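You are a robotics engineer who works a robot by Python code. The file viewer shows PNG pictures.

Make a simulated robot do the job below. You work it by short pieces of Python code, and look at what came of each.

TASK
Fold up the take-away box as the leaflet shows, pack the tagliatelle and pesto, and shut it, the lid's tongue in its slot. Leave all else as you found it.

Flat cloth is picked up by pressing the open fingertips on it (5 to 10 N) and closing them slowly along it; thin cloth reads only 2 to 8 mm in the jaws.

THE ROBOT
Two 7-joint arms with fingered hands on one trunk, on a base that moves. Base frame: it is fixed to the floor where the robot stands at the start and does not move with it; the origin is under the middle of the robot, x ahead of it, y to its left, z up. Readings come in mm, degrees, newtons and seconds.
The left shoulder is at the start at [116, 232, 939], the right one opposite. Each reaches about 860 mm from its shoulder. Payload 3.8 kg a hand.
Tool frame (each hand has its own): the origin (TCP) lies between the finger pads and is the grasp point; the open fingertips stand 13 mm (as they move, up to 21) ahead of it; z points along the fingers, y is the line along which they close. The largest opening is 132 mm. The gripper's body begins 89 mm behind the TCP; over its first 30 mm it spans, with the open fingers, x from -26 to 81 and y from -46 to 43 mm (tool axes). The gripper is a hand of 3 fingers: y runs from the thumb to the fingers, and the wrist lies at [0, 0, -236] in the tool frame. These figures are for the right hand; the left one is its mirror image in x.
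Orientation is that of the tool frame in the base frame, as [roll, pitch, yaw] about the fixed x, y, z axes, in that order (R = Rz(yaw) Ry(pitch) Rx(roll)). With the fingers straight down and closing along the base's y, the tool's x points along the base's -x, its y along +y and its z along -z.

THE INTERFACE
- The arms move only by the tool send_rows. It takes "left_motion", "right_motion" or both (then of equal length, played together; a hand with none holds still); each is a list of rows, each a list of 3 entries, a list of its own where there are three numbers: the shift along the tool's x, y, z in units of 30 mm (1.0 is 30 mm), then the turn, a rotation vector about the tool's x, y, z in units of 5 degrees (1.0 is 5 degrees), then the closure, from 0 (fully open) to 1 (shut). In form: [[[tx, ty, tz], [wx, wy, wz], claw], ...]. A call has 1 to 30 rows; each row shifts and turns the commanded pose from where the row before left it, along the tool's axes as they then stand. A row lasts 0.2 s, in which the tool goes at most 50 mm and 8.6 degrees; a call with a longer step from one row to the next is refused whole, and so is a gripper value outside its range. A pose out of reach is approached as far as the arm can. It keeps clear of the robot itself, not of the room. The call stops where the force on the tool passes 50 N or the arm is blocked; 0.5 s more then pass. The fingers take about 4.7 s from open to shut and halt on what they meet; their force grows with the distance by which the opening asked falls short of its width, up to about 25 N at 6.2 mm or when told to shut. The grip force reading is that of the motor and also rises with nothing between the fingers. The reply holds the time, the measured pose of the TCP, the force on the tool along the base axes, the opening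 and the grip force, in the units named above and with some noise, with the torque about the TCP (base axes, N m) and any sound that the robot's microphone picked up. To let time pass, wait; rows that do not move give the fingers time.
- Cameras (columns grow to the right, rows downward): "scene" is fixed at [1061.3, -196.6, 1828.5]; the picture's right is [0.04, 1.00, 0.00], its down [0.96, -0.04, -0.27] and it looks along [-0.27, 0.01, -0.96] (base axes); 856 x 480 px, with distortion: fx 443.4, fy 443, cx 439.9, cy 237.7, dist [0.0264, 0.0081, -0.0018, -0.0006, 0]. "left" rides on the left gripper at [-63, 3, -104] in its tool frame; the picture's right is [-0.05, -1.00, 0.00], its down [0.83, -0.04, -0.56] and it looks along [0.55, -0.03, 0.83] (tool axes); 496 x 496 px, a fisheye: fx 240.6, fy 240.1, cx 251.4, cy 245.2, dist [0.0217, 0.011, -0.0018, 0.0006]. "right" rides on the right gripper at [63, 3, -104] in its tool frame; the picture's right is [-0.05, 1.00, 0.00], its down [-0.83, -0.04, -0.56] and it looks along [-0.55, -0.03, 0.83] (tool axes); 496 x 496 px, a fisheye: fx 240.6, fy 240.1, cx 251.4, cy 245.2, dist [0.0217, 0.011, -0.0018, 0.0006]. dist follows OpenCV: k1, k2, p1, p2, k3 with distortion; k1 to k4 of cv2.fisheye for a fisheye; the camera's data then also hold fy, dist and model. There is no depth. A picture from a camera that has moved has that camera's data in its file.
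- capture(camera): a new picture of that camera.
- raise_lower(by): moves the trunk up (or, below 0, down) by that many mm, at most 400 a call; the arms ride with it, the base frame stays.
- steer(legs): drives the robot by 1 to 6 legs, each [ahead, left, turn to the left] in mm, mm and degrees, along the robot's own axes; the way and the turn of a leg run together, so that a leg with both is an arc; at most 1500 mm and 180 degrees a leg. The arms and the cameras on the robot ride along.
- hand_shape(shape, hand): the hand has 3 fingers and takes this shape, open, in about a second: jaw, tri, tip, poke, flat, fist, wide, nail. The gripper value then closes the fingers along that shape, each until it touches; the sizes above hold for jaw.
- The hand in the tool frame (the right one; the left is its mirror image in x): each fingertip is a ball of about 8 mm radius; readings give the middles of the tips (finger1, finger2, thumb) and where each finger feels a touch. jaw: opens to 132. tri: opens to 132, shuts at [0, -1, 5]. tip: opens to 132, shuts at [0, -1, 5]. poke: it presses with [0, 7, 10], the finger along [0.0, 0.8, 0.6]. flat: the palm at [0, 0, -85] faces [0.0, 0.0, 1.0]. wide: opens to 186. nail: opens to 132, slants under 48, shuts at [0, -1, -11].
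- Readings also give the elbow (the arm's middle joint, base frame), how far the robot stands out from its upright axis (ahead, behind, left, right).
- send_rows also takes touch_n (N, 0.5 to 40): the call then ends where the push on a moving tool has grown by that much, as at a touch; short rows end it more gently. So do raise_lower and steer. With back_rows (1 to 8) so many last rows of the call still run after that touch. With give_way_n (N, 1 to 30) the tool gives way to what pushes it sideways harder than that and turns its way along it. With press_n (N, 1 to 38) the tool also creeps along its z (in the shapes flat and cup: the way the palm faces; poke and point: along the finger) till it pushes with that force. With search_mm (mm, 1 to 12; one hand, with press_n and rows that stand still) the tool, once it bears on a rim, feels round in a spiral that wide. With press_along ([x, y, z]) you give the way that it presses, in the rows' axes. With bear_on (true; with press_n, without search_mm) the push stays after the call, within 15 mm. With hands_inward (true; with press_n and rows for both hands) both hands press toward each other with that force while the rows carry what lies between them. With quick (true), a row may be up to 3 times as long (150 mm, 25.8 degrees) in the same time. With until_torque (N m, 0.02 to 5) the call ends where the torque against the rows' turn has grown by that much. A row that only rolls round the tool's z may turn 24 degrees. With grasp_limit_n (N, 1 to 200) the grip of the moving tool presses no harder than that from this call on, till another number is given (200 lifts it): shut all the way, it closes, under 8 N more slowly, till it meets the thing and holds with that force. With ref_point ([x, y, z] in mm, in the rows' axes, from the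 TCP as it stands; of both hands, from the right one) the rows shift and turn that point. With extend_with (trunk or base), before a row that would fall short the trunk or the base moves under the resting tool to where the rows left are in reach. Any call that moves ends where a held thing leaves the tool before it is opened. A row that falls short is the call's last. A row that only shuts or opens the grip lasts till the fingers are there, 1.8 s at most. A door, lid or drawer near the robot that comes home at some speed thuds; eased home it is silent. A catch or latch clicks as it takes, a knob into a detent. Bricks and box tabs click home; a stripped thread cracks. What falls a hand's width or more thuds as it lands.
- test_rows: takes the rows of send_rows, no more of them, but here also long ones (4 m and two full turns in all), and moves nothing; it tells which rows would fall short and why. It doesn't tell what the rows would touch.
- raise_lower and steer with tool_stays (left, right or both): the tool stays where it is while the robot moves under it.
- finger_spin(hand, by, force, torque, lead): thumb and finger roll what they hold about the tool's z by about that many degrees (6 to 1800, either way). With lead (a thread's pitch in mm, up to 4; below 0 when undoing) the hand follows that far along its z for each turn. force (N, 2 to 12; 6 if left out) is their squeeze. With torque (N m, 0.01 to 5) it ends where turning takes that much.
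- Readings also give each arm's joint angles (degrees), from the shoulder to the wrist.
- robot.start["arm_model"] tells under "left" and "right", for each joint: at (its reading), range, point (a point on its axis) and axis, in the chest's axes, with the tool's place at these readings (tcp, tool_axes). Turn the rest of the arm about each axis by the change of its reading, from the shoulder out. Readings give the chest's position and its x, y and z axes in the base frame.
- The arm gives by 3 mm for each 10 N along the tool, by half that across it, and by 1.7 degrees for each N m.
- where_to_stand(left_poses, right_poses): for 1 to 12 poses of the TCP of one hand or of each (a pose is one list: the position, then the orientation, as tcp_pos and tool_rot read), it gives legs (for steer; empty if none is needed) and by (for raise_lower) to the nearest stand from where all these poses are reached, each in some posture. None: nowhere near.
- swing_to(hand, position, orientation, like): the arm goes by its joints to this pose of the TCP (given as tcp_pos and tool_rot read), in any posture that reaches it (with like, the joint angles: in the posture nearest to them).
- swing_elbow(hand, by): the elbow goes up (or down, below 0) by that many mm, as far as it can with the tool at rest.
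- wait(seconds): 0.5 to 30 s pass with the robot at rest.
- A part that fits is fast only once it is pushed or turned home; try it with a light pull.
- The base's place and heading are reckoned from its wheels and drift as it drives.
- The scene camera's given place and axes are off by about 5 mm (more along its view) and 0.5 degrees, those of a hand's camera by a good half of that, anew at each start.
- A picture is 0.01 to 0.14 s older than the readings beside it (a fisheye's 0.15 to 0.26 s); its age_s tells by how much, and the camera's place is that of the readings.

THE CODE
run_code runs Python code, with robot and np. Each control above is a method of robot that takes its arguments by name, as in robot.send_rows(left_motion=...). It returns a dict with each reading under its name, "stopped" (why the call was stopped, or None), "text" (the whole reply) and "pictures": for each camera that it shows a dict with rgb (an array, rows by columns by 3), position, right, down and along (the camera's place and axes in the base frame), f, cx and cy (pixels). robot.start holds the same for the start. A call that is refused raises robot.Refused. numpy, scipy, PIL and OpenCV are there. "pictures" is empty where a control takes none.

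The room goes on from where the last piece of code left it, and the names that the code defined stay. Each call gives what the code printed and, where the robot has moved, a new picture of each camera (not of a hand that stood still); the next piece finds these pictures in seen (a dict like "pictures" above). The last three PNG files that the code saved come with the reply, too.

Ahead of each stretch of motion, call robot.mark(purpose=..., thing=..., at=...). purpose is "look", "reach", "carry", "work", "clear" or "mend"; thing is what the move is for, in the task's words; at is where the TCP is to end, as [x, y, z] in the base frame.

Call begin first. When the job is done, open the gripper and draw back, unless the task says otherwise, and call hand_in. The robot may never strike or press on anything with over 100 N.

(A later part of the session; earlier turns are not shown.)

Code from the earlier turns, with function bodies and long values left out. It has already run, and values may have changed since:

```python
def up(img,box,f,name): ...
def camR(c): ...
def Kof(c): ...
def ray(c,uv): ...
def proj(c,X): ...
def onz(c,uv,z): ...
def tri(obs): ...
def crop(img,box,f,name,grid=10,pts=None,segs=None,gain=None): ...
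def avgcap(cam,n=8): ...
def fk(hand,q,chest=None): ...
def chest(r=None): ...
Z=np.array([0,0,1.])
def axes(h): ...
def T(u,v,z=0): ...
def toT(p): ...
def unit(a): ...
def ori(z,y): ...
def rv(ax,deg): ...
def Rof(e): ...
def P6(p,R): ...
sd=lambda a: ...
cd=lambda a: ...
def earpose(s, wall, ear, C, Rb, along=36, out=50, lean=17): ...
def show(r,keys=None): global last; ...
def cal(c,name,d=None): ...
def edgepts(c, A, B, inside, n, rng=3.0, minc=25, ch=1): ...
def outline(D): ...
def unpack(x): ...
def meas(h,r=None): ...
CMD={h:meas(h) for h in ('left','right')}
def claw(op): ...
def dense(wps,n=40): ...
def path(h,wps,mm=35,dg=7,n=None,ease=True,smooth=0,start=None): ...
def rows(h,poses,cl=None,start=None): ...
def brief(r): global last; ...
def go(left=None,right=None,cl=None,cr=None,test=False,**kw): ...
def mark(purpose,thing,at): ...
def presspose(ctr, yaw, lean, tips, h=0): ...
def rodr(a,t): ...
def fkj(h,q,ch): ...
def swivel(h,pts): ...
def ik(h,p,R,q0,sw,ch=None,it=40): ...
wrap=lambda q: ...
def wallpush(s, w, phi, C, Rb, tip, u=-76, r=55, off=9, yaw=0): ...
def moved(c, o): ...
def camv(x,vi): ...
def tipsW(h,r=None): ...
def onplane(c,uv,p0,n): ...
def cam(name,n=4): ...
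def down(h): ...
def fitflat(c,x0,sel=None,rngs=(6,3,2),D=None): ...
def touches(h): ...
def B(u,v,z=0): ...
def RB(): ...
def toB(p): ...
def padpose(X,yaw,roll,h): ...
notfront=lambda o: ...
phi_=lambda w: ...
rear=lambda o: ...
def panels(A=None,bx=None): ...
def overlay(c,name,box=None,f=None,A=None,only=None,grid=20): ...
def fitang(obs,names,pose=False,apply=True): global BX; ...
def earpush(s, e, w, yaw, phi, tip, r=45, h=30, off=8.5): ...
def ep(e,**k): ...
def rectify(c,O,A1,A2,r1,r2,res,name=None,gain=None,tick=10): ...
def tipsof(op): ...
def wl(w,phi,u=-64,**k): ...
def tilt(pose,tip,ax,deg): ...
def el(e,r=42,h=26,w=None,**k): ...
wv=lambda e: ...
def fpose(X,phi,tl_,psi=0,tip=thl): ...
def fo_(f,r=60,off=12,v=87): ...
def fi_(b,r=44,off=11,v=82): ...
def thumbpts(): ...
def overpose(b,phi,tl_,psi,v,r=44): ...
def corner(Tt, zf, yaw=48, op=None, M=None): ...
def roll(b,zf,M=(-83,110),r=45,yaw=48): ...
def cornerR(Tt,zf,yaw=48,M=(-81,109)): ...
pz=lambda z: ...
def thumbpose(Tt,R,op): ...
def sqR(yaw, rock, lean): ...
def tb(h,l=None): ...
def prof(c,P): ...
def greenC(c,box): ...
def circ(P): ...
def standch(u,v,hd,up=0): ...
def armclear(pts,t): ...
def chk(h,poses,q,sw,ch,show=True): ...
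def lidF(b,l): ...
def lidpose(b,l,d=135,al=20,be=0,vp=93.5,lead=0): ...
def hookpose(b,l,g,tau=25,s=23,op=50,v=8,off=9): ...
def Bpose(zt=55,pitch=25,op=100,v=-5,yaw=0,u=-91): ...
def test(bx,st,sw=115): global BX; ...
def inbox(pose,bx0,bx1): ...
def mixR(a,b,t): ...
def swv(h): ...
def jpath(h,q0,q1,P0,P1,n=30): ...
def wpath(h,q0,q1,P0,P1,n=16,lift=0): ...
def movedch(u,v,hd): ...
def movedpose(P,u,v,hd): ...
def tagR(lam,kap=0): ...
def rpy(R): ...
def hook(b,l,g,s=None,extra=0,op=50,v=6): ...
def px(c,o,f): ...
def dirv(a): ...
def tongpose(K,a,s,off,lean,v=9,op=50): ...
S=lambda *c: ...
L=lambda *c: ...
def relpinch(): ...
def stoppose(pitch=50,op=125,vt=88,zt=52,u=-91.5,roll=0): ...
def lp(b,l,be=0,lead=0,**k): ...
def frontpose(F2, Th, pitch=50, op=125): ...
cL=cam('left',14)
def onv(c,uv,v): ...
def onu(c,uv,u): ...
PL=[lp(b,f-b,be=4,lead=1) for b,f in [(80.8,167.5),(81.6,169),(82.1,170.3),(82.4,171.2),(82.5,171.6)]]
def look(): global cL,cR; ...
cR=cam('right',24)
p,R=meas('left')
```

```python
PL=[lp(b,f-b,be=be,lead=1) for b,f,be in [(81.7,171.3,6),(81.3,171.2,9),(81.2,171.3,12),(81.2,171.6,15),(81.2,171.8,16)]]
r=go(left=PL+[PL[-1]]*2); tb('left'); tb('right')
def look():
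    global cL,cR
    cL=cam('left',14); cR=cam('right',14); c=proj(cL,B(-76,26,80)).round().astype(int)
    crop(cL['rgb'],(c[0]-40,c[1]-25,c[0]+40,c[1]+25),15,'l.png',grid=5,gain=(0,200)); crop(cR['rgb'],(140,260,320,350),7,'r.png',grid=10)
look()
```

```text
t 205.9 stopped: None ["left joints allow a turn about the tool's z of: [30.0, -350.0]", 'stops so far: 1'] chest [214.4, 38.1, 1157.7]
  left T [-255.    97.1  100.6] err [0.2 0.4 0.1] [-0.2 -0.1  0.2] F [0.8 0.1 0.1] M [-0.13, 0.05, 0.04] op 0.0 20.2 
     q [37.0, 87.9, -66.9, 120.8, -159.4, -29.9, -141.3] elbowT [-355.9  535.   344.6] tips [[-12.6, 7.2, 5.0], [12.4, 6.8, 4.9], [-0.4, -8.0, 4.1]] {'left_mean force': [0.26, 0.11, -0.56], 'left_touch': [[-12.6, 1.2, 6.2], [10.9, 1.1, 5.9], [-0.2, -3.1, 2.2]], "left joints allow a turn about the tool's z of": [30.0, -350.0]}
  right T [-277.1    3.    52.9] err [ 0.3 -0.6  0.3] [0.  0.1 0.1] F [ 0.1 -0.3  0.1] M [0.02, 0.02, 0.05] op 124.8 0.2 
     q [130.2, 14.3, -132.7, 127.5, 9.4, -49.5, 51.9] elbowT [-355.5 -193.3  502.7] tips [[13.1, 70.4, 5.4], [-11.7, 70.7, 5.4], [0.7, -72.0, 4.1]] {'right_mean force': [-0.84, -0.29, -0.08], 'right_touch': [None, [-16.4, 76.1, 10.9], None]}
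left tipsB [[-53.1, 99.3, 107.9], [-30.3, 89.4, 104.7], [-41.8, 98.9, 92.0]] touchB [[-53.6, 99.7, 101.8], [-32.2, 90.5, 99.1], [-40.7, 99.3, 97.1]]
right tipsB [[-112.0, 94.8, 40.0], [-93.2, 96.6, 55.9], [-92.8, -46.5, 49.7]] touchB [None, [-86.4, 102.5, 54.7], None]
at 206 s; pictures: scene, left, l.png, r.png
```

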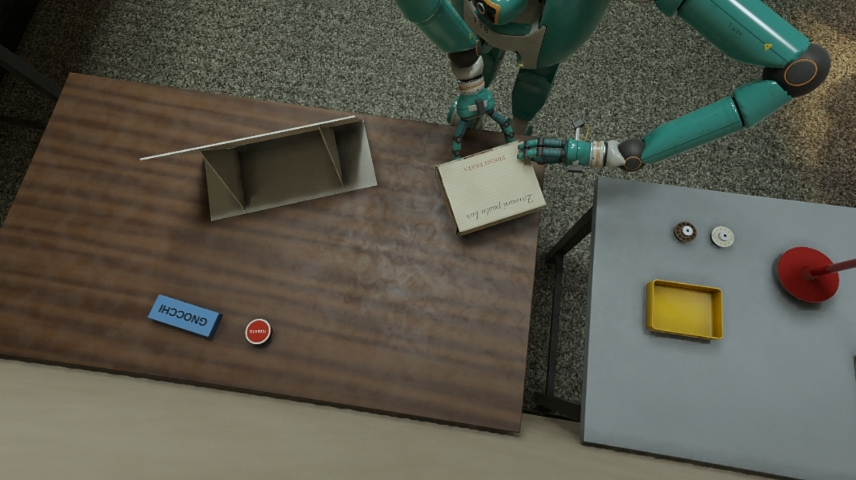

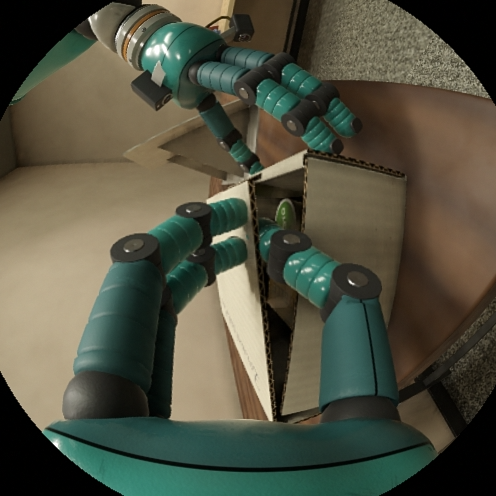

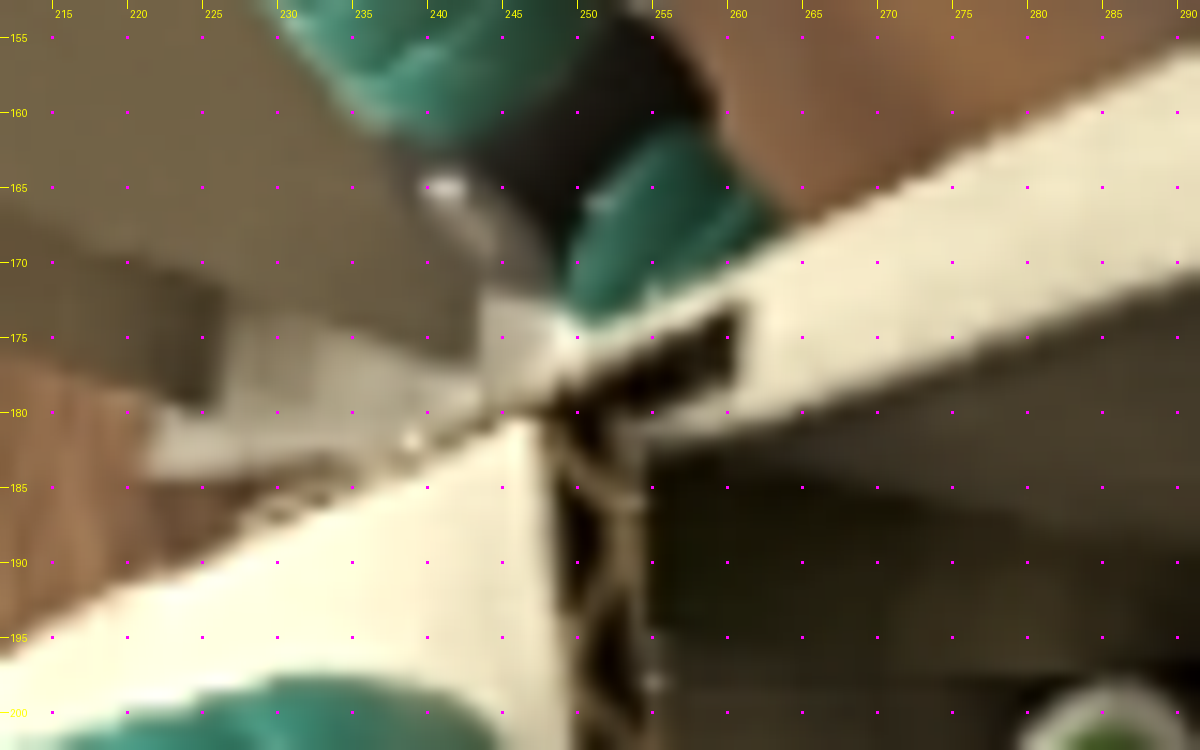

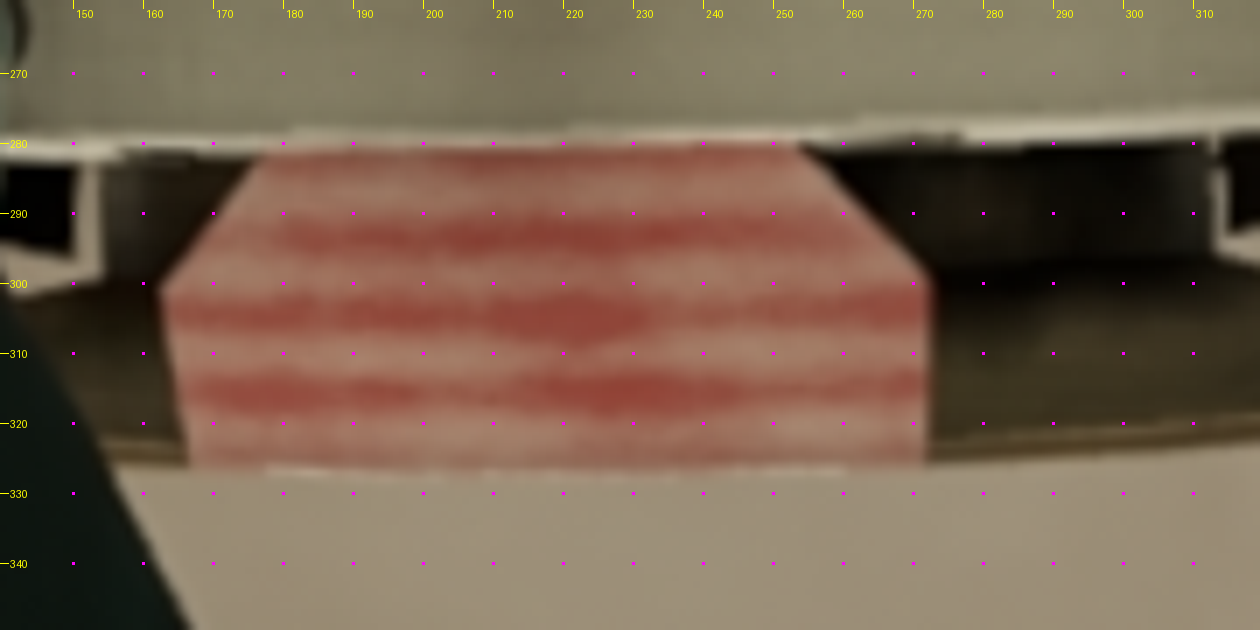

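```python
def lk(b,z,be): f=180-np.degrees(np.arcsin((z-80.5*sd(b))/159)); return lp(b,f-b,be=be,lead=1)
PL=[lk(*a) for a in [(81.4,100.9,16.5),(82,99.8,17.5),(83.5,99,19),(85,98.4,20)]]
r=go(left=PL+[PL[-1]]*2); tb('left'); tb('right'); look()
```

```text
t 207.4 stopped: None ["left joints allow a turn about the tool's z of: [30.0, -350.0]", 'stops so far: 1'] chest [215.8, 38.8, 1158.4]
  left T [-259.2   94.5   99.6] err [1.3 0.5 1.9] [-0.4 -0.1  0.4] F [2.7 3.1 5.4] M [-0.26, 0.07, 0.05] op 0.0 19.9 
     q [42.3, 90.1, -71.4, 124.3, -159.5, -24.6, -141.4] elbowT [-350.7  530.3  357.4] tips [[-12.6, 7.2, 5.0], [12.4, 6.8, 4.9], [-0.4, -8.0, 4.1]] {'left_mean force': [2.56, 1.14, 5.83], 'left_touch': [[-11.7, 3.0, 6.9], [11.1, 2.1, 6.6], [-0.2, -3.6, 2.7]], "left joints allow a turn about the tool's z of": [30.0, -350.0]}
  right T [-277.3    3.1   52.6] err [ 0.  -0.4  0. ] [0.2 0.2 0.3] F [-0.4  0.5 -0.2] M [-0.01, 0.0, 0.02] op 124.4 0.1 
     q [130.3, 14.3, -132.6, 127.6, 9.5, -49.6, 51.9] elbowT [-358.5 -194.5  501.2] tips [[13.1, 70.4, 5.4], [-11.7, 70.7, 5.4], [0.7, -72.0, 4.1]] {'right_mean force': [-0.68, -0.1, -0.16], 'right_touch': [None, [-16.8, 76.4, 11.0], None]}
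left tipsB [[-58.3, 98.4, 106.1], [-35.5, 88.6, 103.5], [-46.2, 99.0, 90.8]] touchB [[-58.1, 97.7, 101.4], [-37.1, 89.1, 98.7], [-45.6, 98.7, 95.4]]
right tipsB [[-112.3, 95.0, 39.8], [-93.5, 96.8, 55.8], [-92.8, -46.3, 49.2]] touchB [None, [-86.4, 103.1, 54.8], None]
at 207 s; pictures: scene, left, l.png, r.png
```

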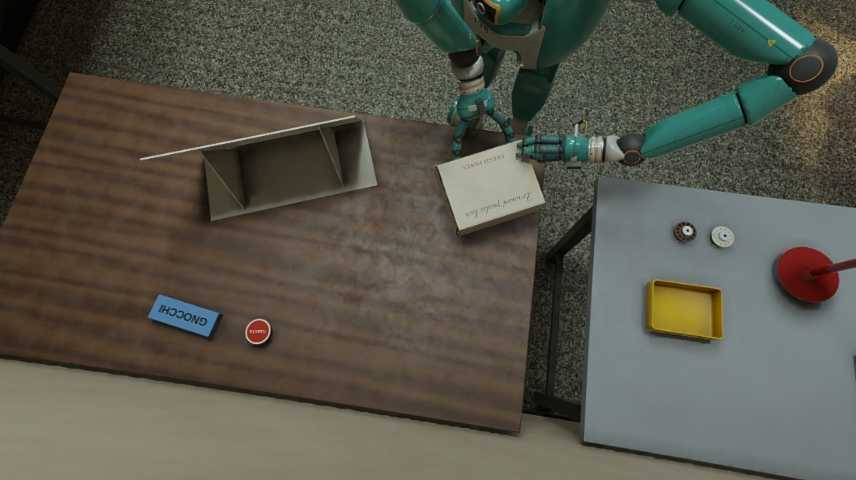

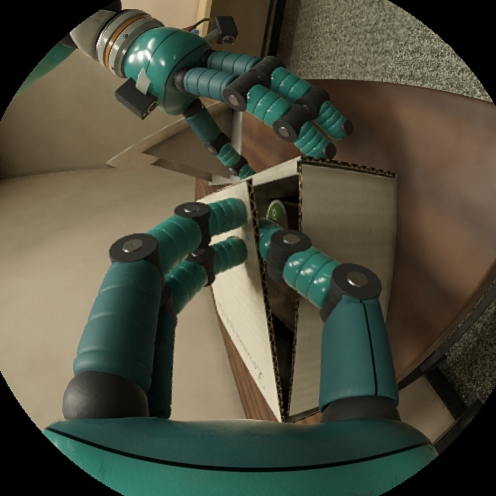

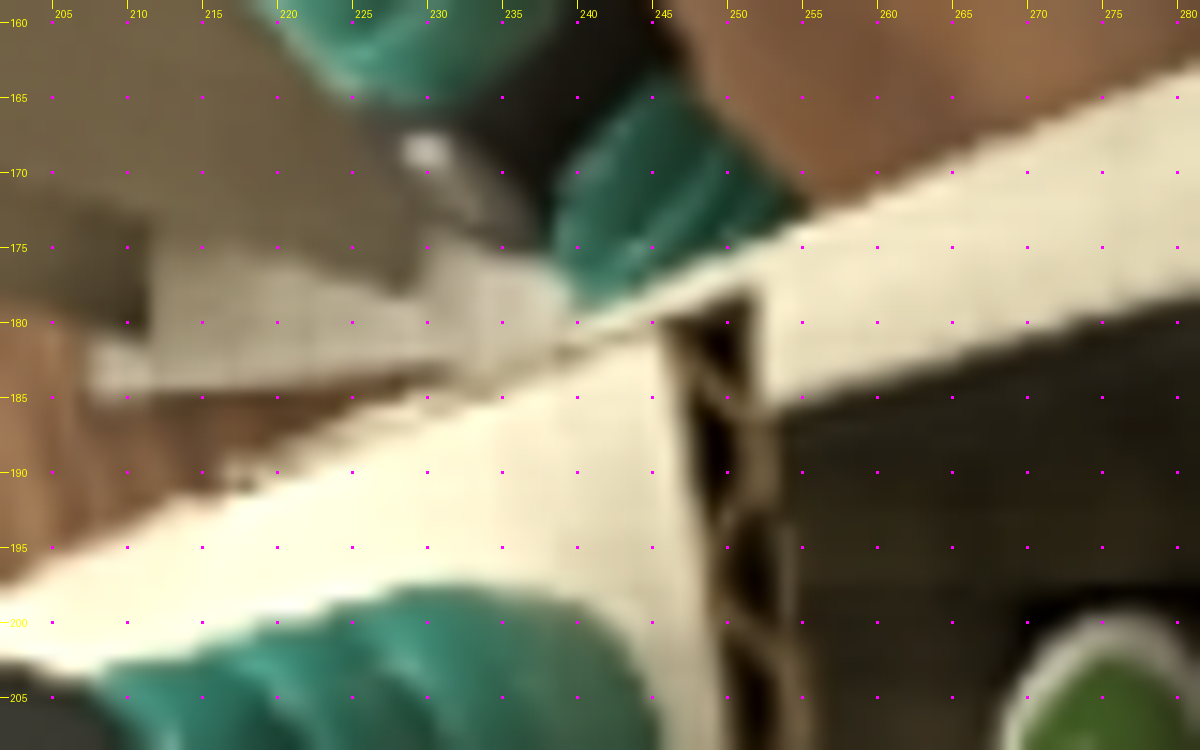

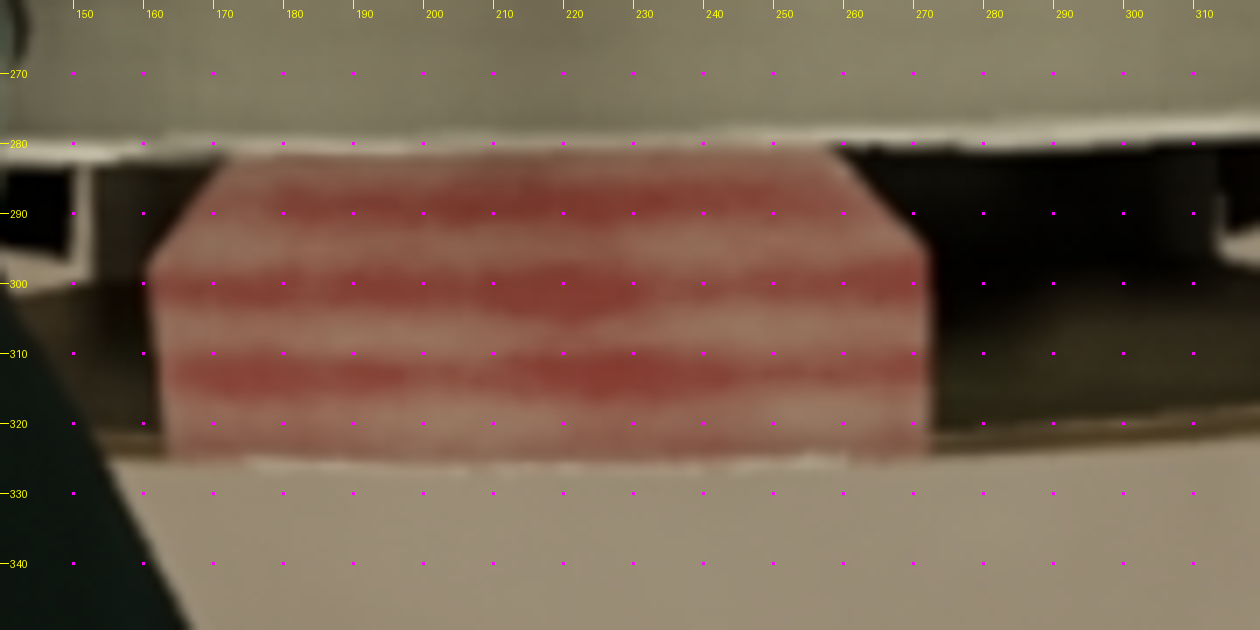

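```python
PL=[lk(*a) for a in [(86.3,98.4,20.5),(88.3,98.1,21.5),(90.2,97.3,22.5),(91.2,96.3,23.5),(91.4,95.3,24)]]
r=go(left=PL+[PL[-1]]*2); tb('left'); tb('right'); look()
cS=cam('scene',8); crop(cS['rgb'],(410,100,610,260),6,'s.png',grid=0)
print('lidcorner',onv(cL,(250.5,180),109), 'chamfer',onu(cR,(160.5,297),-80))
```

```text
t 208.9 stopped: None ["left joints allow a turn about the tool's z of: [30.0, -350.0]", 'stops so far: 1'] chest [215.6, 38.7, 1158.7]
  left T [-267.1   90.5   95.3] err [ 1.8  0.8 -0.1] [-0.5  0.   0. ] F [ 1.8  0.1 -0.8] M [-0.26, 0.07, 0.02] op 0.0 19.7 
     q [51.1, 91.6, -80.5, 127.9, -157.2, -19.1, -144.0] elbowT [-342.3  526.2  373.6] tips [[-12.6, 7.2, 5.0], [12.4, 6.8, 4.9], [-1.1, -9.4, 4.8]] {'left_mean force': [1.36, -0.14, -0.46], 'left_touch': [[-13.3, 2.9, 7.9], [10.1, 1.8, 8.2], [-0.4, -3.9, 1.8]], "left joints allow a turn about the tool's z of": [30.0, -350.0]}
  right T [-277.5    3.    53.1] err [-0.1 -0.6  0.5] [0.2 0.2 0.4] F [-1.6  0.1  0.5] M [-0.02, 0.03, 0.1] op 125.6 0.2 
     q [130.2, 14.3, -132.7, 127.6, 9.4, -49.5, 51.9] elbowT [-357.1 -193.6  500.2] tips [[13.1, 70.4, 5.4], [-11.7, 70.7, 5.4], [0.7, -72.0, 4.1]] {'right_mean force': [-1.88, 0.46, -0.18], 'right_touch': [None, [-16.2, 76.2, 10.9], [-4.8, -79.2, 11.8]]}
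left tipsB [[-67.5, 98.0, 101.0], [-44.6, 88.1, 98.9], [-55.4, 99.5, 84.9]] touchB [[-68.9, 97.4, 96.0], [-47.6, 88.1, 93.2], [-54.0, 99.8, 91.0]]
right tipsB [[-112.7, 94.9, 40.3], [-93.8, 96.8, 56.3], [-92.9, -46.3, 49.7]] touchB [None, [-87.3, 102.8, 55.0], [-83.2, -52.8, 47.4]]
lidcorner [-78.8 109.   97.3] chamfer [-80.  -30.6  83.2]
at 209 s; pictures: scene, left, l.png, r.png, s.png
```

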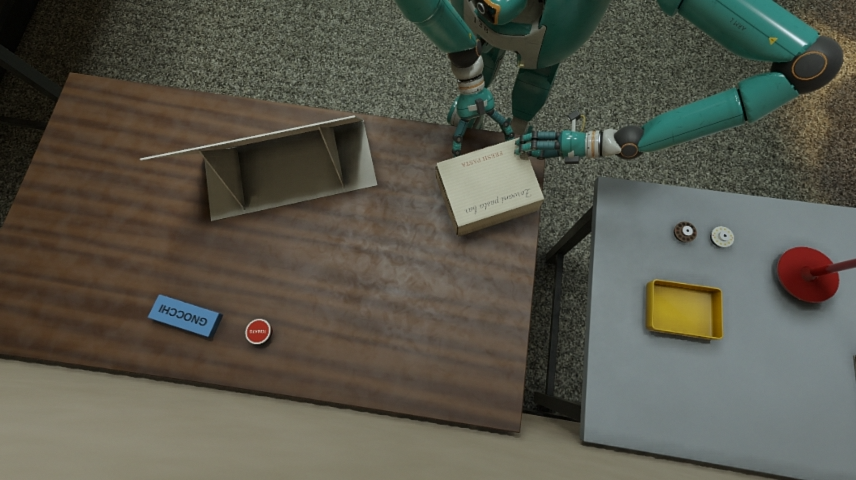

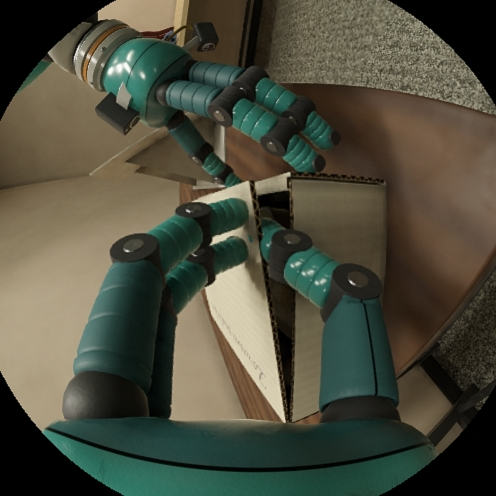

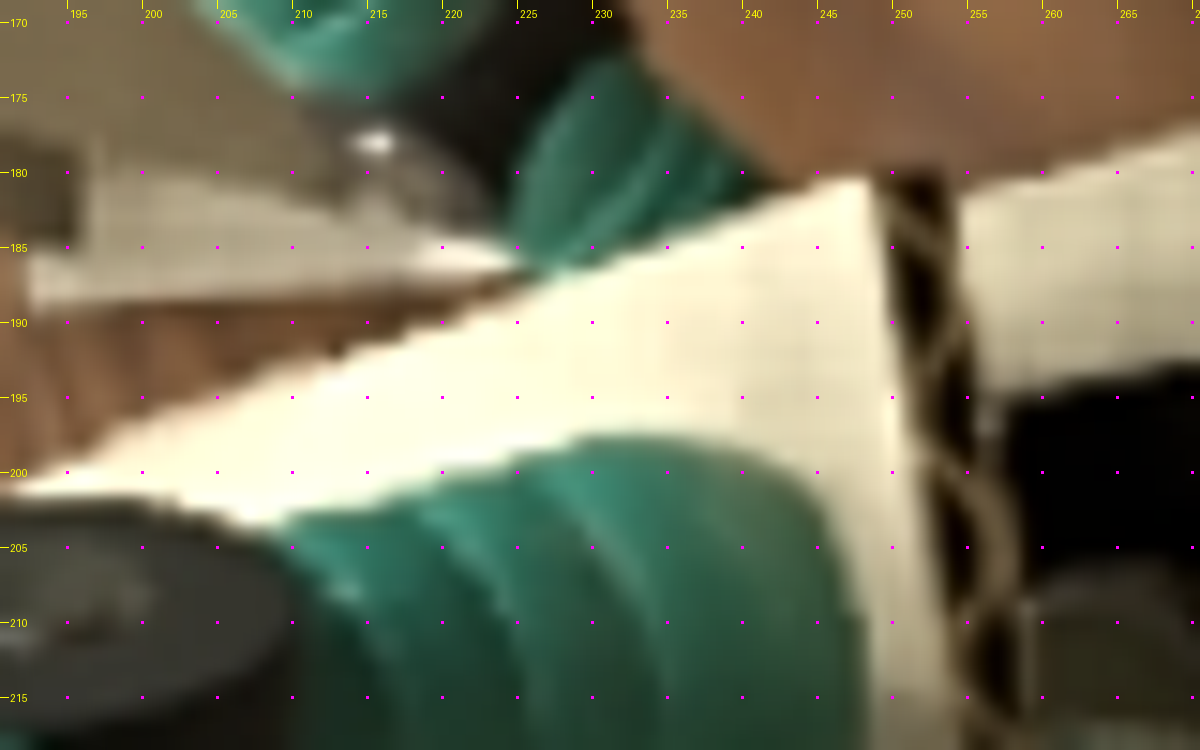

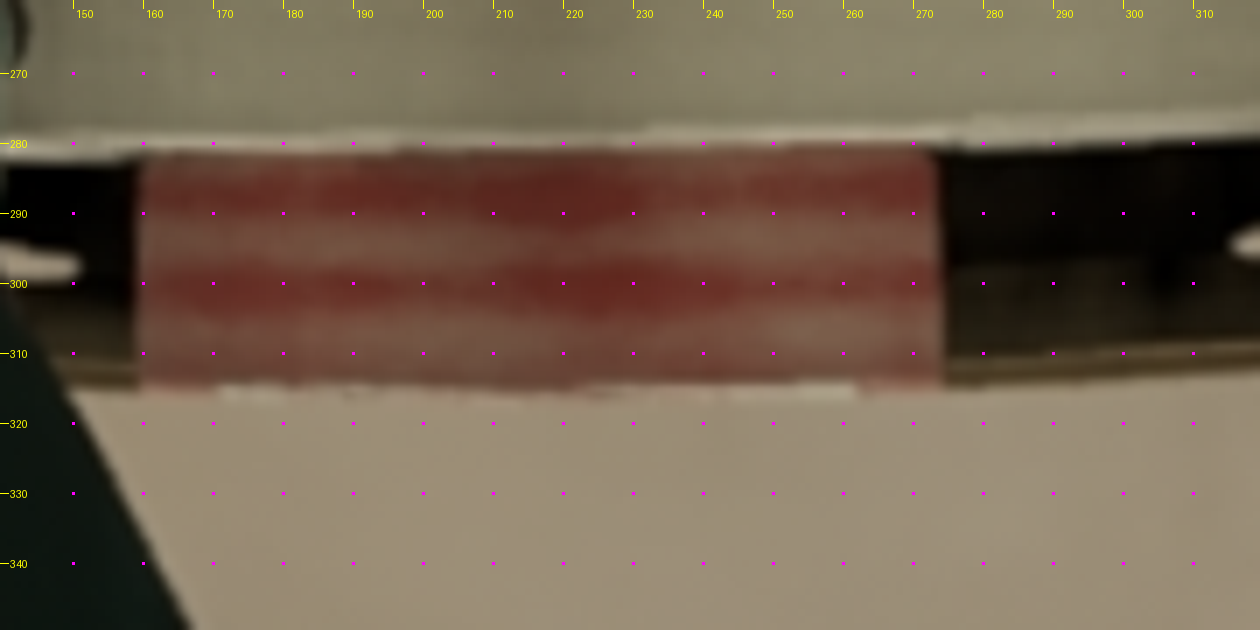

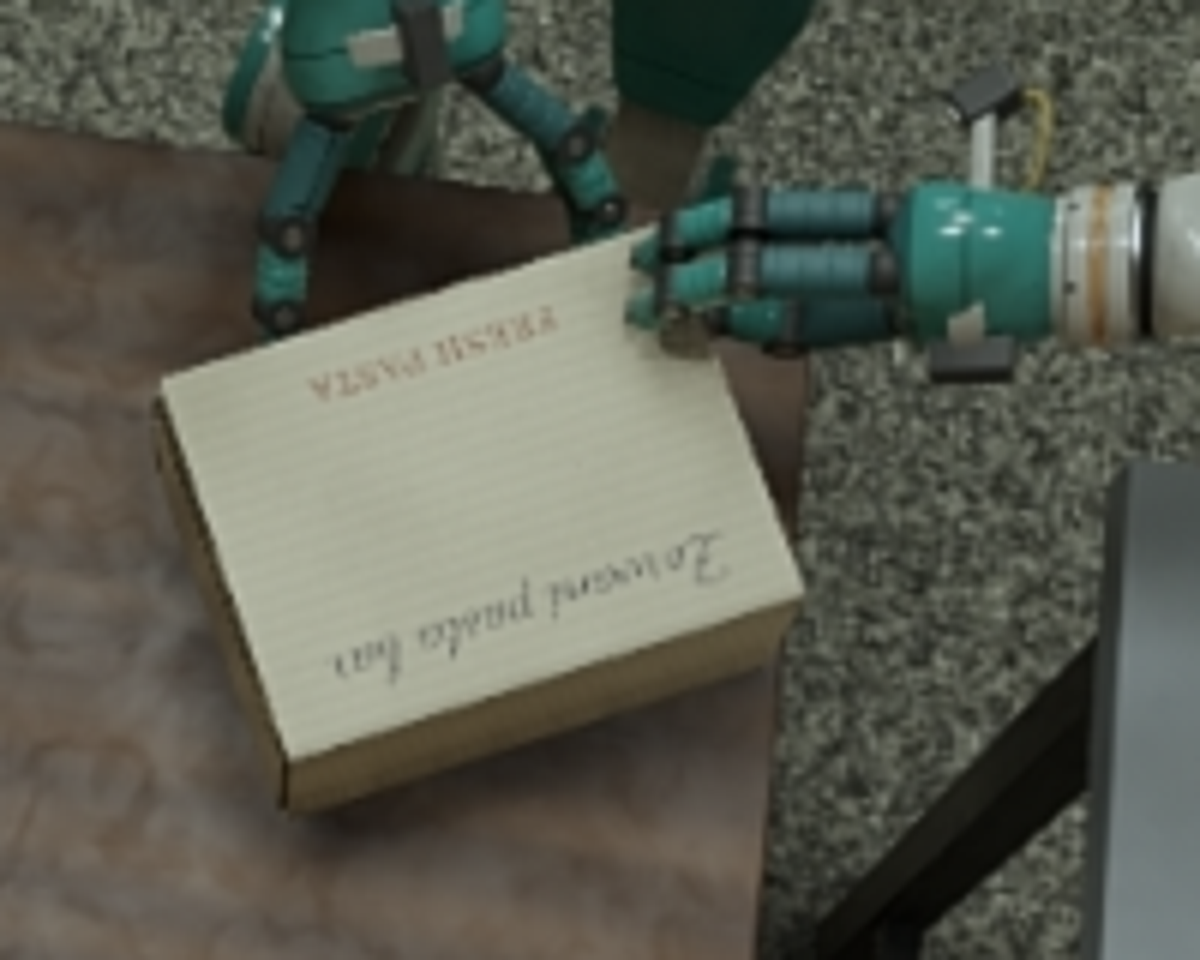

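```python
F2=np.array([-93,97,56.])
def thp(u,z,F2=F2):
    dv=np.sqrt(142.8**2-(u-F2[0])**2-(z-F2[2])**2); return frontpose(F2,(u,F2[1]-dv,z))
PR=path('right',[thp(-97,58),thp(-98,100),thp(-88,116),thp(-70,116),thp(-68,110)],mm=14,dg=5,smooth=1)
for p,R in PR: print(toB(tipsof(125)@R.T+p).round(0).tolist(),toB(p+R@[-12,75,-50]).round(0))
go(right=PR,test=True)
mark('work','lid',PR[-1][0])
r=go(right=PR+[PR[-1]]*2); tb('left'); tb('right')
cL=cam('left',10); cR=cam('right',10)
crop(cR['rgb'],(70,130,430,330),3.6,'r.png',grid=20); crop(cL['rgb'],(140,110,340,290),5,'l.png',grid=20)
```

```text
[[-111.0, 96.0, 41.0], [-93.0, 97.0, 57.0], [-95.0, -46.0, 55.0]] [-129.  101.   99.]
[[-111.0, 95.0, 41.0], [-93.0, 97.0, 56.0], [-97.0, -45.0, 64.0]] [-128.  105.   98.]
[[-111.0, 94.0, 41.0], [-93.0, 98.0, 56.0], [-97.0, -44.0, 75.0]] [-128.  109.   97.]
[[-112.0, 93.0, 41.0], [-93.0, 98.0, 56.0], [-98.0, -42.0, 86.0]] [-128.  112.   96.]
[[-111.0, 92.0, 42.0], [-92.0, 97.0, 56.0], [-97.0, -39.0, 97.0]] [-127.  115.   95.]
[[-111.0, 90.0, 42.0], [-93.0, 97.0, 56.0], [-94.0, -36.0, 106.0]] [-128.  116.   94.]
[[-111.0, 88.0, 42.0], [-92.0, 97.0, 55.0], [-88.0, -33.0, 114.0]] [-128.  117.   92.]
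[[-111.0, 87.0, 43.0], [-93.0, 97.0, 56.0], [-78.0, -32.0, 116.0]] [-129.  115.   93.]
[[-111.0, 86.0, 43.0], [-94.0, 97.0, 56.0], [-70.0, -31.0, 114.0]] [-131.  112.   94.]
[[-110.0, 86.0, 43.0], [-93.0, 97.0, 56.0], [-68.0, -33.0, 110.0]] [-130.  111.   95.]
10 right hand would fall short: row 4, 5, 6, 7 (row 4: the arm would meet the robot's body; short by 6.0 mm and 4.0 degrees; the last pose is in reach with the trunk moved by -50.0 mm; with extend_with the robot looks for a place from which the rows are in reach)
right fingertips at the last pose, as now bent (base frame): [[533.0, -13.0, 826.0], [547.0, 2.0, 838.0], [604.0, -118.0, 893.0]]
t 209.9 stopped: None ["right hand out of reach, approached as far as the arm can: row 4 (row 4: the arm would meet the robot's body; short by 6.0 mm and 4.0 degrees)", "right joints allow a turn about the tool's z of: [260.0, -20.0]", 'stops so far: 1'] chest [215.6, 38.9, 1158.7]
  left T [-267.4   90.7   95.2] err [ 1.4  0.9 -0.2] [-0.6  0.  -0.1] F [ 1.8  0.9 -0.6] M [-0.21, 0.07, 0.06] op 0.0 20.3 
     q [51.1, 91.6, -80.5, 127.8, -157.3, -19.2, -143.9] elbowT [-342.9  529.7  376.6] tips [[-12.6, 7.2, 5.0], [12.4, 6.8, 4.9], [-1.1, -9.4, 4.8]] {'left_touch': [[-13.2, 3.3, 8.6], [9.8, 1.2, 8.5], [0.0, -3.4, 2.0]]}
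  right T [-280.     4.2   65.5] err [-11.6  -9.2 -17.4] [ 14.    5.5 -11.6] F [-1.3 -1.2  0.6] M [0.02, -0.01, 0.08] op 125.0 0.0 
     q [137.6, 6.4, -130.7, 128.5, 23.1, -54.6, 49.0] elbowT [-372.8 -136.6  523.2] tips [[13.1, 70.4, 5.4], [-12.0, 69.8, 5.5], [0.7, -72.0, 4.1]] {'right_touch': [None, [-15.8, 74.6, 12.1], None], 'right hand out of reach, approached as far as the arm can': "row 4 (row 4: the arm would meet the robot's body; short by 6.0 mm and 4.0 degrees)", "right joints allow a turn about the tool's z of": [260.0, -20.0]}
left tipsB [[-67.7, 98.3, 100.9], [-44.9, 88.3, 98.8], [-55.6, 99.8, 84.8]] touchB [[-69.3, 97.0, 96.0], [-48.2, 88.4, 92.5], [-54.0, 99.5, 91.3]]
right tipsB [[-112.2, 94.3, 40.9], [-92.8, 97.3, 56.5], [-97.0, -43.8, 74.5]] touchB [None, [-85.9, 101.9, 53.0], None]
at 210 s; pictures: scene, right, r.png, l.png
```

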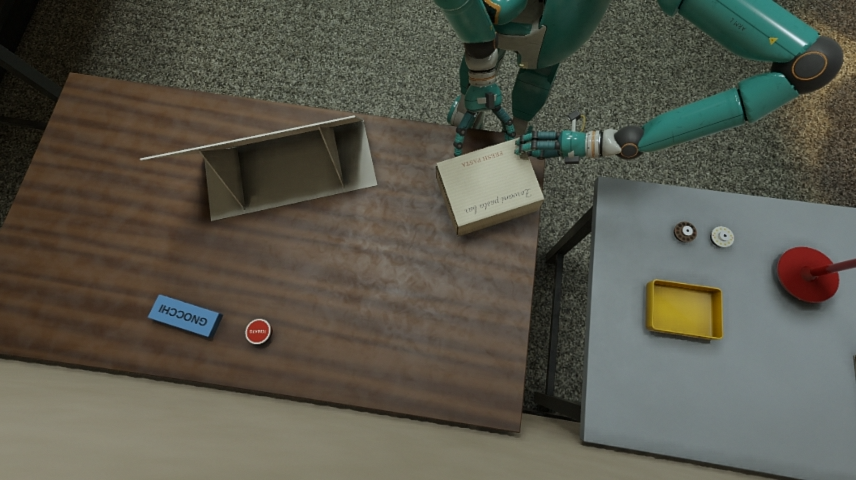

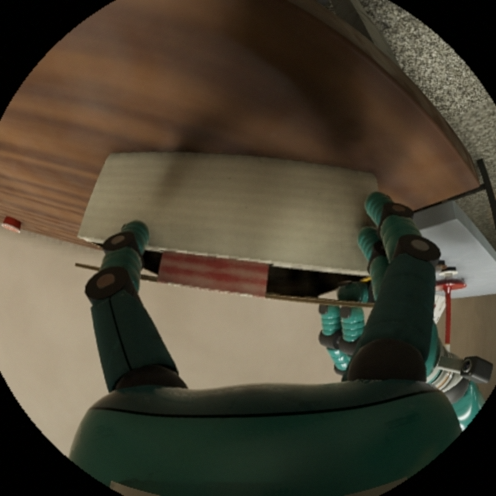

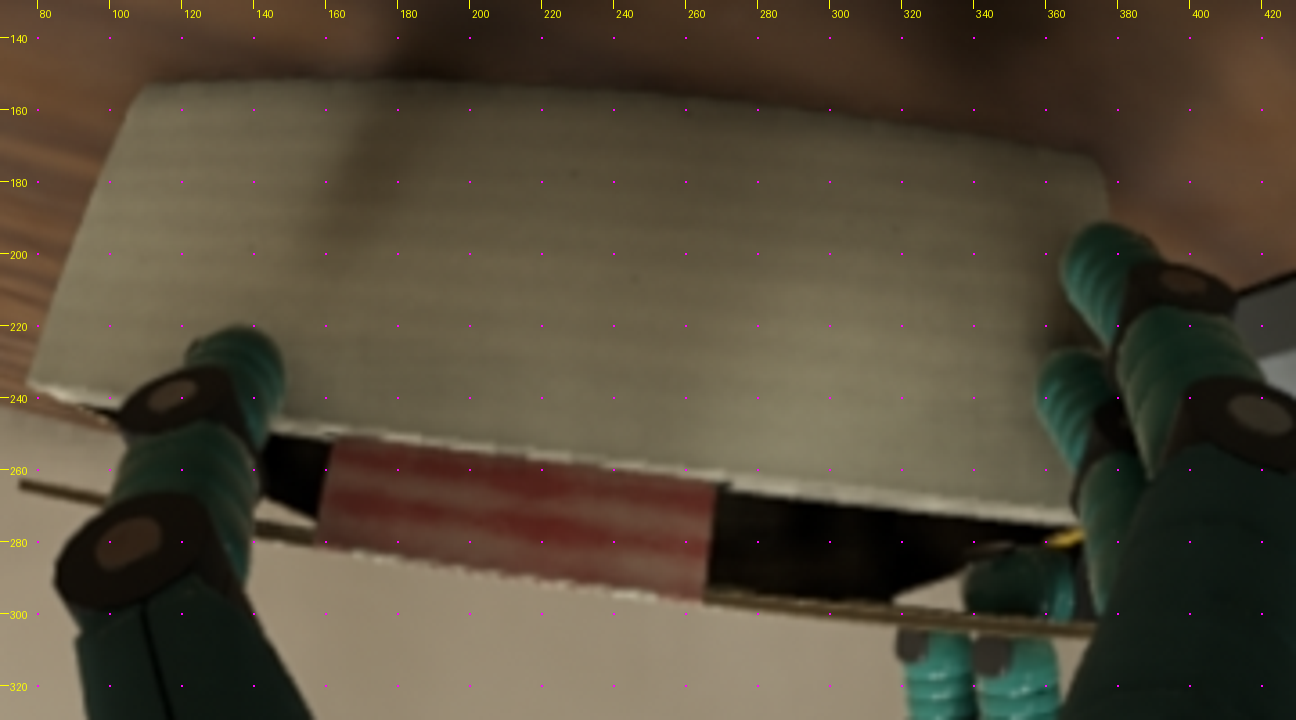

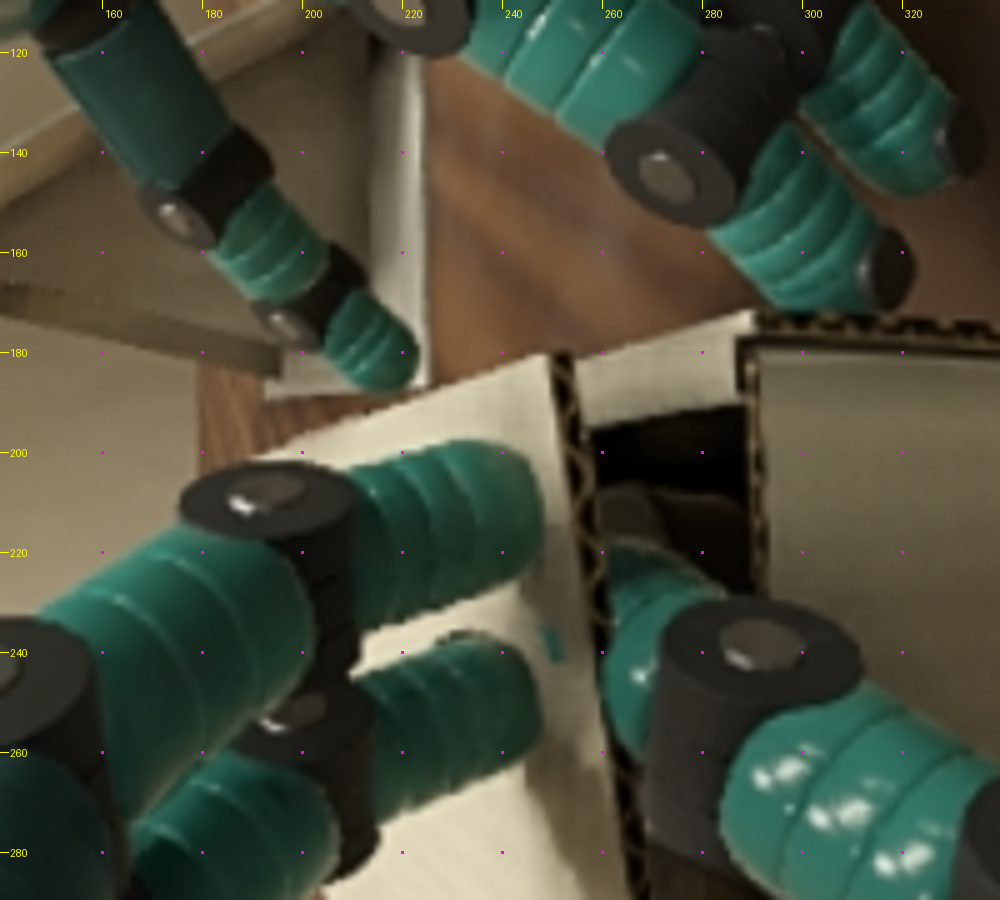

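```python
CMD['right']=meas('right'); p0,R0=CMD['right']
Rtop=RB()@ori([cd(80),0,-sd(80)],[0,1,0])
TOP=(B(-60,-8,118),Rtop)
wp=[(p0+RB()@[-5,-8,8],mixR(R0,Rtop,.15)),(B(-106,2,112),mixR(R0,Rtop,.65)),(B(-85,-6,128),mixR(R0,Rtop,.9)),(B(-62,-8,126),Rtop),TOP]
PR=path('right',wp,mm=18,dg=6,smooth=1); opsR=np.linspace(120,70,len(PR))
for (p,R),o in zip(PR,opsR): print(toB(tipsof(o)@R.T+p).round(0).tolist(),toB(p+R@[-12,o/4+46,-50]).round(0))
go(right=PR+[(TOP[0]-Z*32,Rtop)],test=True)
```

```text
[[-114.0, 87.0, 50.0], [-95.0, 91.0, 64.0], [-99.0, -46.0, 80.0]] [-129.  104.  106.]
[[-117.0, 78.0, 64.0], [-96.0, 81.0, 76.0], [-101.0, -50.0, 88.0]] [-126.   95.  122.]
[[-117.0, 68.0, 81.0], [-96.0, 70.0, 92.0], [-103.0, -53.0, 99.0]] [-120.   85.  140.]
[[-114.0, 59.0, 98.0], [-91.0, 60.0, 106.0], [-100.0, -56.0, 110.0]] [-111.   76.  157.]
[[-104.0, 51.0, 111.0], [-81.0, 51.0, 117.0], [-91.0, -58.0, 118.0]] [-96.  68. 170.]
[[-89.0, 44.0, 117.0], [-65.0, 44.0, 122.0], [-77.0, -57.0, 122.0]] [-77.  62. 176.]
[[-76.0, 39.0, 117.0], [-53.0, 39.0, 121.0], [-65.0, -56.0, 120.0]] [-62.  58. 175.]
[[-71.0, 35.0, 111.0], [-47.0, 35.0, 115.0], [-59.0, -52.0, 114.0]] [-57.  56. 169.]
9 every row is in reach
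right fingertips at the last pose, as now bent (base frame): [[576.0, -26.0, 860.0], [600.0, -22.0, 864.0], [623.0, -161.0, 863.0]]
at 210 s; pictures: scene
```

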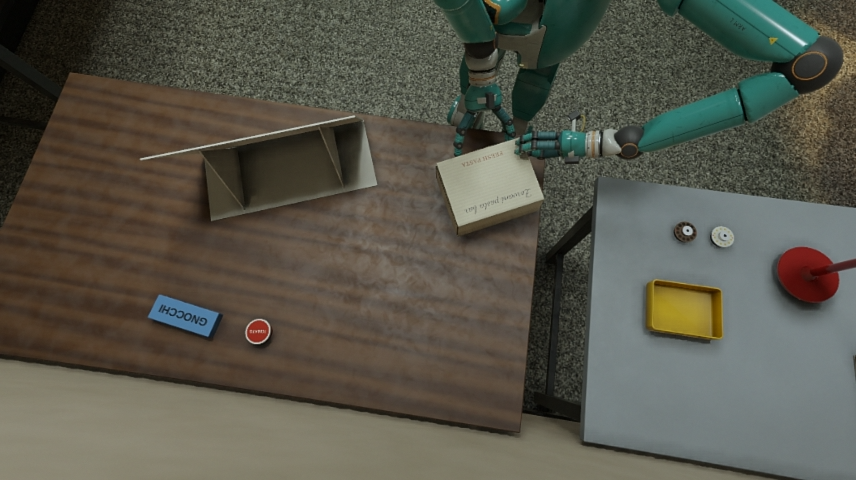

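```python
TOP=(B(-59,-8,116.5),Rtop)
wp=[(p0+RB()@[-6,-8,8],mixR(R0,Rtop,.15)),(B(-109,2,114),mixR(R0,Rtop,.65)),(B(-87,-6,129),mixR(R0,Rtop,.9)),(B(-62,-8,126),Rtop),TOP]
PR=path('right',wp,mm=16,dg=6,smooth=1); opsR=np.linspace(120,72,len(PR))
mark('reach','lid',TOP[0])
r=go(right=PR,cr=[claw(o) for o in opsR]); tb('right')
assert not r['stopped'] and np.linalg.norm(meas('right')[0]-TOP[0])<4
pl,Rl=CMD['left']; D=lambda *a:(pl+RB()@np.array(a,float),Rl)
PL=[D(1,0,.5),D(1.8,0,.9),D(1.8,0,.9),D(2,3,1),D(2.5,9,1),D(3,18,1),D(3,30,1.5),D(0,46,2),D(-4,58,2)]
mark('clear','lid',PL[-1][0])
r=go(left=PL,cl=[claw(5)]*7+[claw(15),claw(30)]); tb('left'); tb('right')
cL=cam('left',10); cR=cam('right',10)
crop(cL['rgb'],(140,90,340,270),5,'l.png',grid=20)
```

```text
t 212.4 stopped: None ["right joints allow a turn about the tool's z of: [100.0, -310.0]", 'stops so far: 1'] chest [213.5, 38.7, 1157.8]
  left T [-267.3   90.    95. ] err [ 1.6  0.2 -0.4] [-0.6  0.   0. ] F [0.2 0.9 0.3] M [-0.24, 0.04, 0.08] op 0.0 20.4 
     q [51.0, 91.3, -80.5, 127.7, -157.2, -19.0, -144.0] elbowT [-340.4  526.6  377.2] tips [[-12.6, 7.2, 5.0], [12.4, 6.8, 4.9], [-1.1, -9.4, 4.8]] {'left_touch': [[-12.0, 2.0, 7.4], [10.1, 1.9, 9.3], [-0.3, -4.1, 2.7]]}
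  right T [-225.6   -9.2  115.3] err [-0.  -0.2 -1.2] [ 0.2 -0.1 -0.5] F [ 0.   1.  -0.3] M [0.01, -0.01, -0.02] op 73.2 7.6 
     q [157.0, 0.3, -146.7, 100.6, 16.7, 20.0, 72.5] elbowT [-431.7  -74.7  588.4] tips [[12.0, 42.8, 5.1], [-11.7, 41.6, 5.1], [0.0, -46.3, 4.2]] {"right joints allow a turn about the tool's z of": [100.0, -310.0]}
right tipsB [[-69.6, 34.7, 108.2], [-46.3, 33.3, 112.4], [-58.8, -54.5, 111.1]] touchB []
t 214.7 stopped: None ["left joints allow a turn about the tool's z of: [30.0, -340.0]", 'stops so far: 1'] chest [213.2, 38.3, 1157.9]
  left T [-297.5  140.   102.6] err [ 0.1 -0.3  5.2] [-0.3 -0.1 -0.3] F [ 1.3 -1.1 12.3] M [0.02, -0.05, -0.02] op 32.6 0.1 
     q [44.2, 100.6, -80.7, 130.7, -156.1, -27.1, -150.1] elbowT [-375.2  543.3  413.9] tips [[-11.8, 22.4, 5.0], [11.6, 23.5, 5.2], [-0.6, -20.3, 1.2]] {'left_touch': [None, None, [1.5, -29.1, 2.8]], "left joints allow a turn about the tool's z of": [30.0, -340.0]}
  right T [-225.9   -9.6  115.1] err [-0.4 -0.6 -1.4] [ 0.3 -0.1 -0.5] F [-0.4 -0.5  0.2] M [-0.01, -0.01, 0.0] op 71.9 0.0 
     q [157.0, 0.4, -146.7, 100.7, 16.8, 19.9, 72.4] elbowT [-431.7  -74.7  588.4] tips [[11.8, 43.9, 4.8], [-11.7, 44.3, 5.2], [-0.1, -45.3, 4.1]] {}
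left tipsB [[-74.2, 149.9, 122.3], [-53.1, 139.7, 121.6], [-58.4, 164.1, 83.4]] touchB [None, None, [-56.2, 165.1, 74.5]]
right tipsB [[-69.9, 35.6, 108.4], [-46.7, 35.8, 112.2], [-59.2, -53.7, 110.9]] touchB []
at 215 s; pictures: scene, right, left, l.png
```

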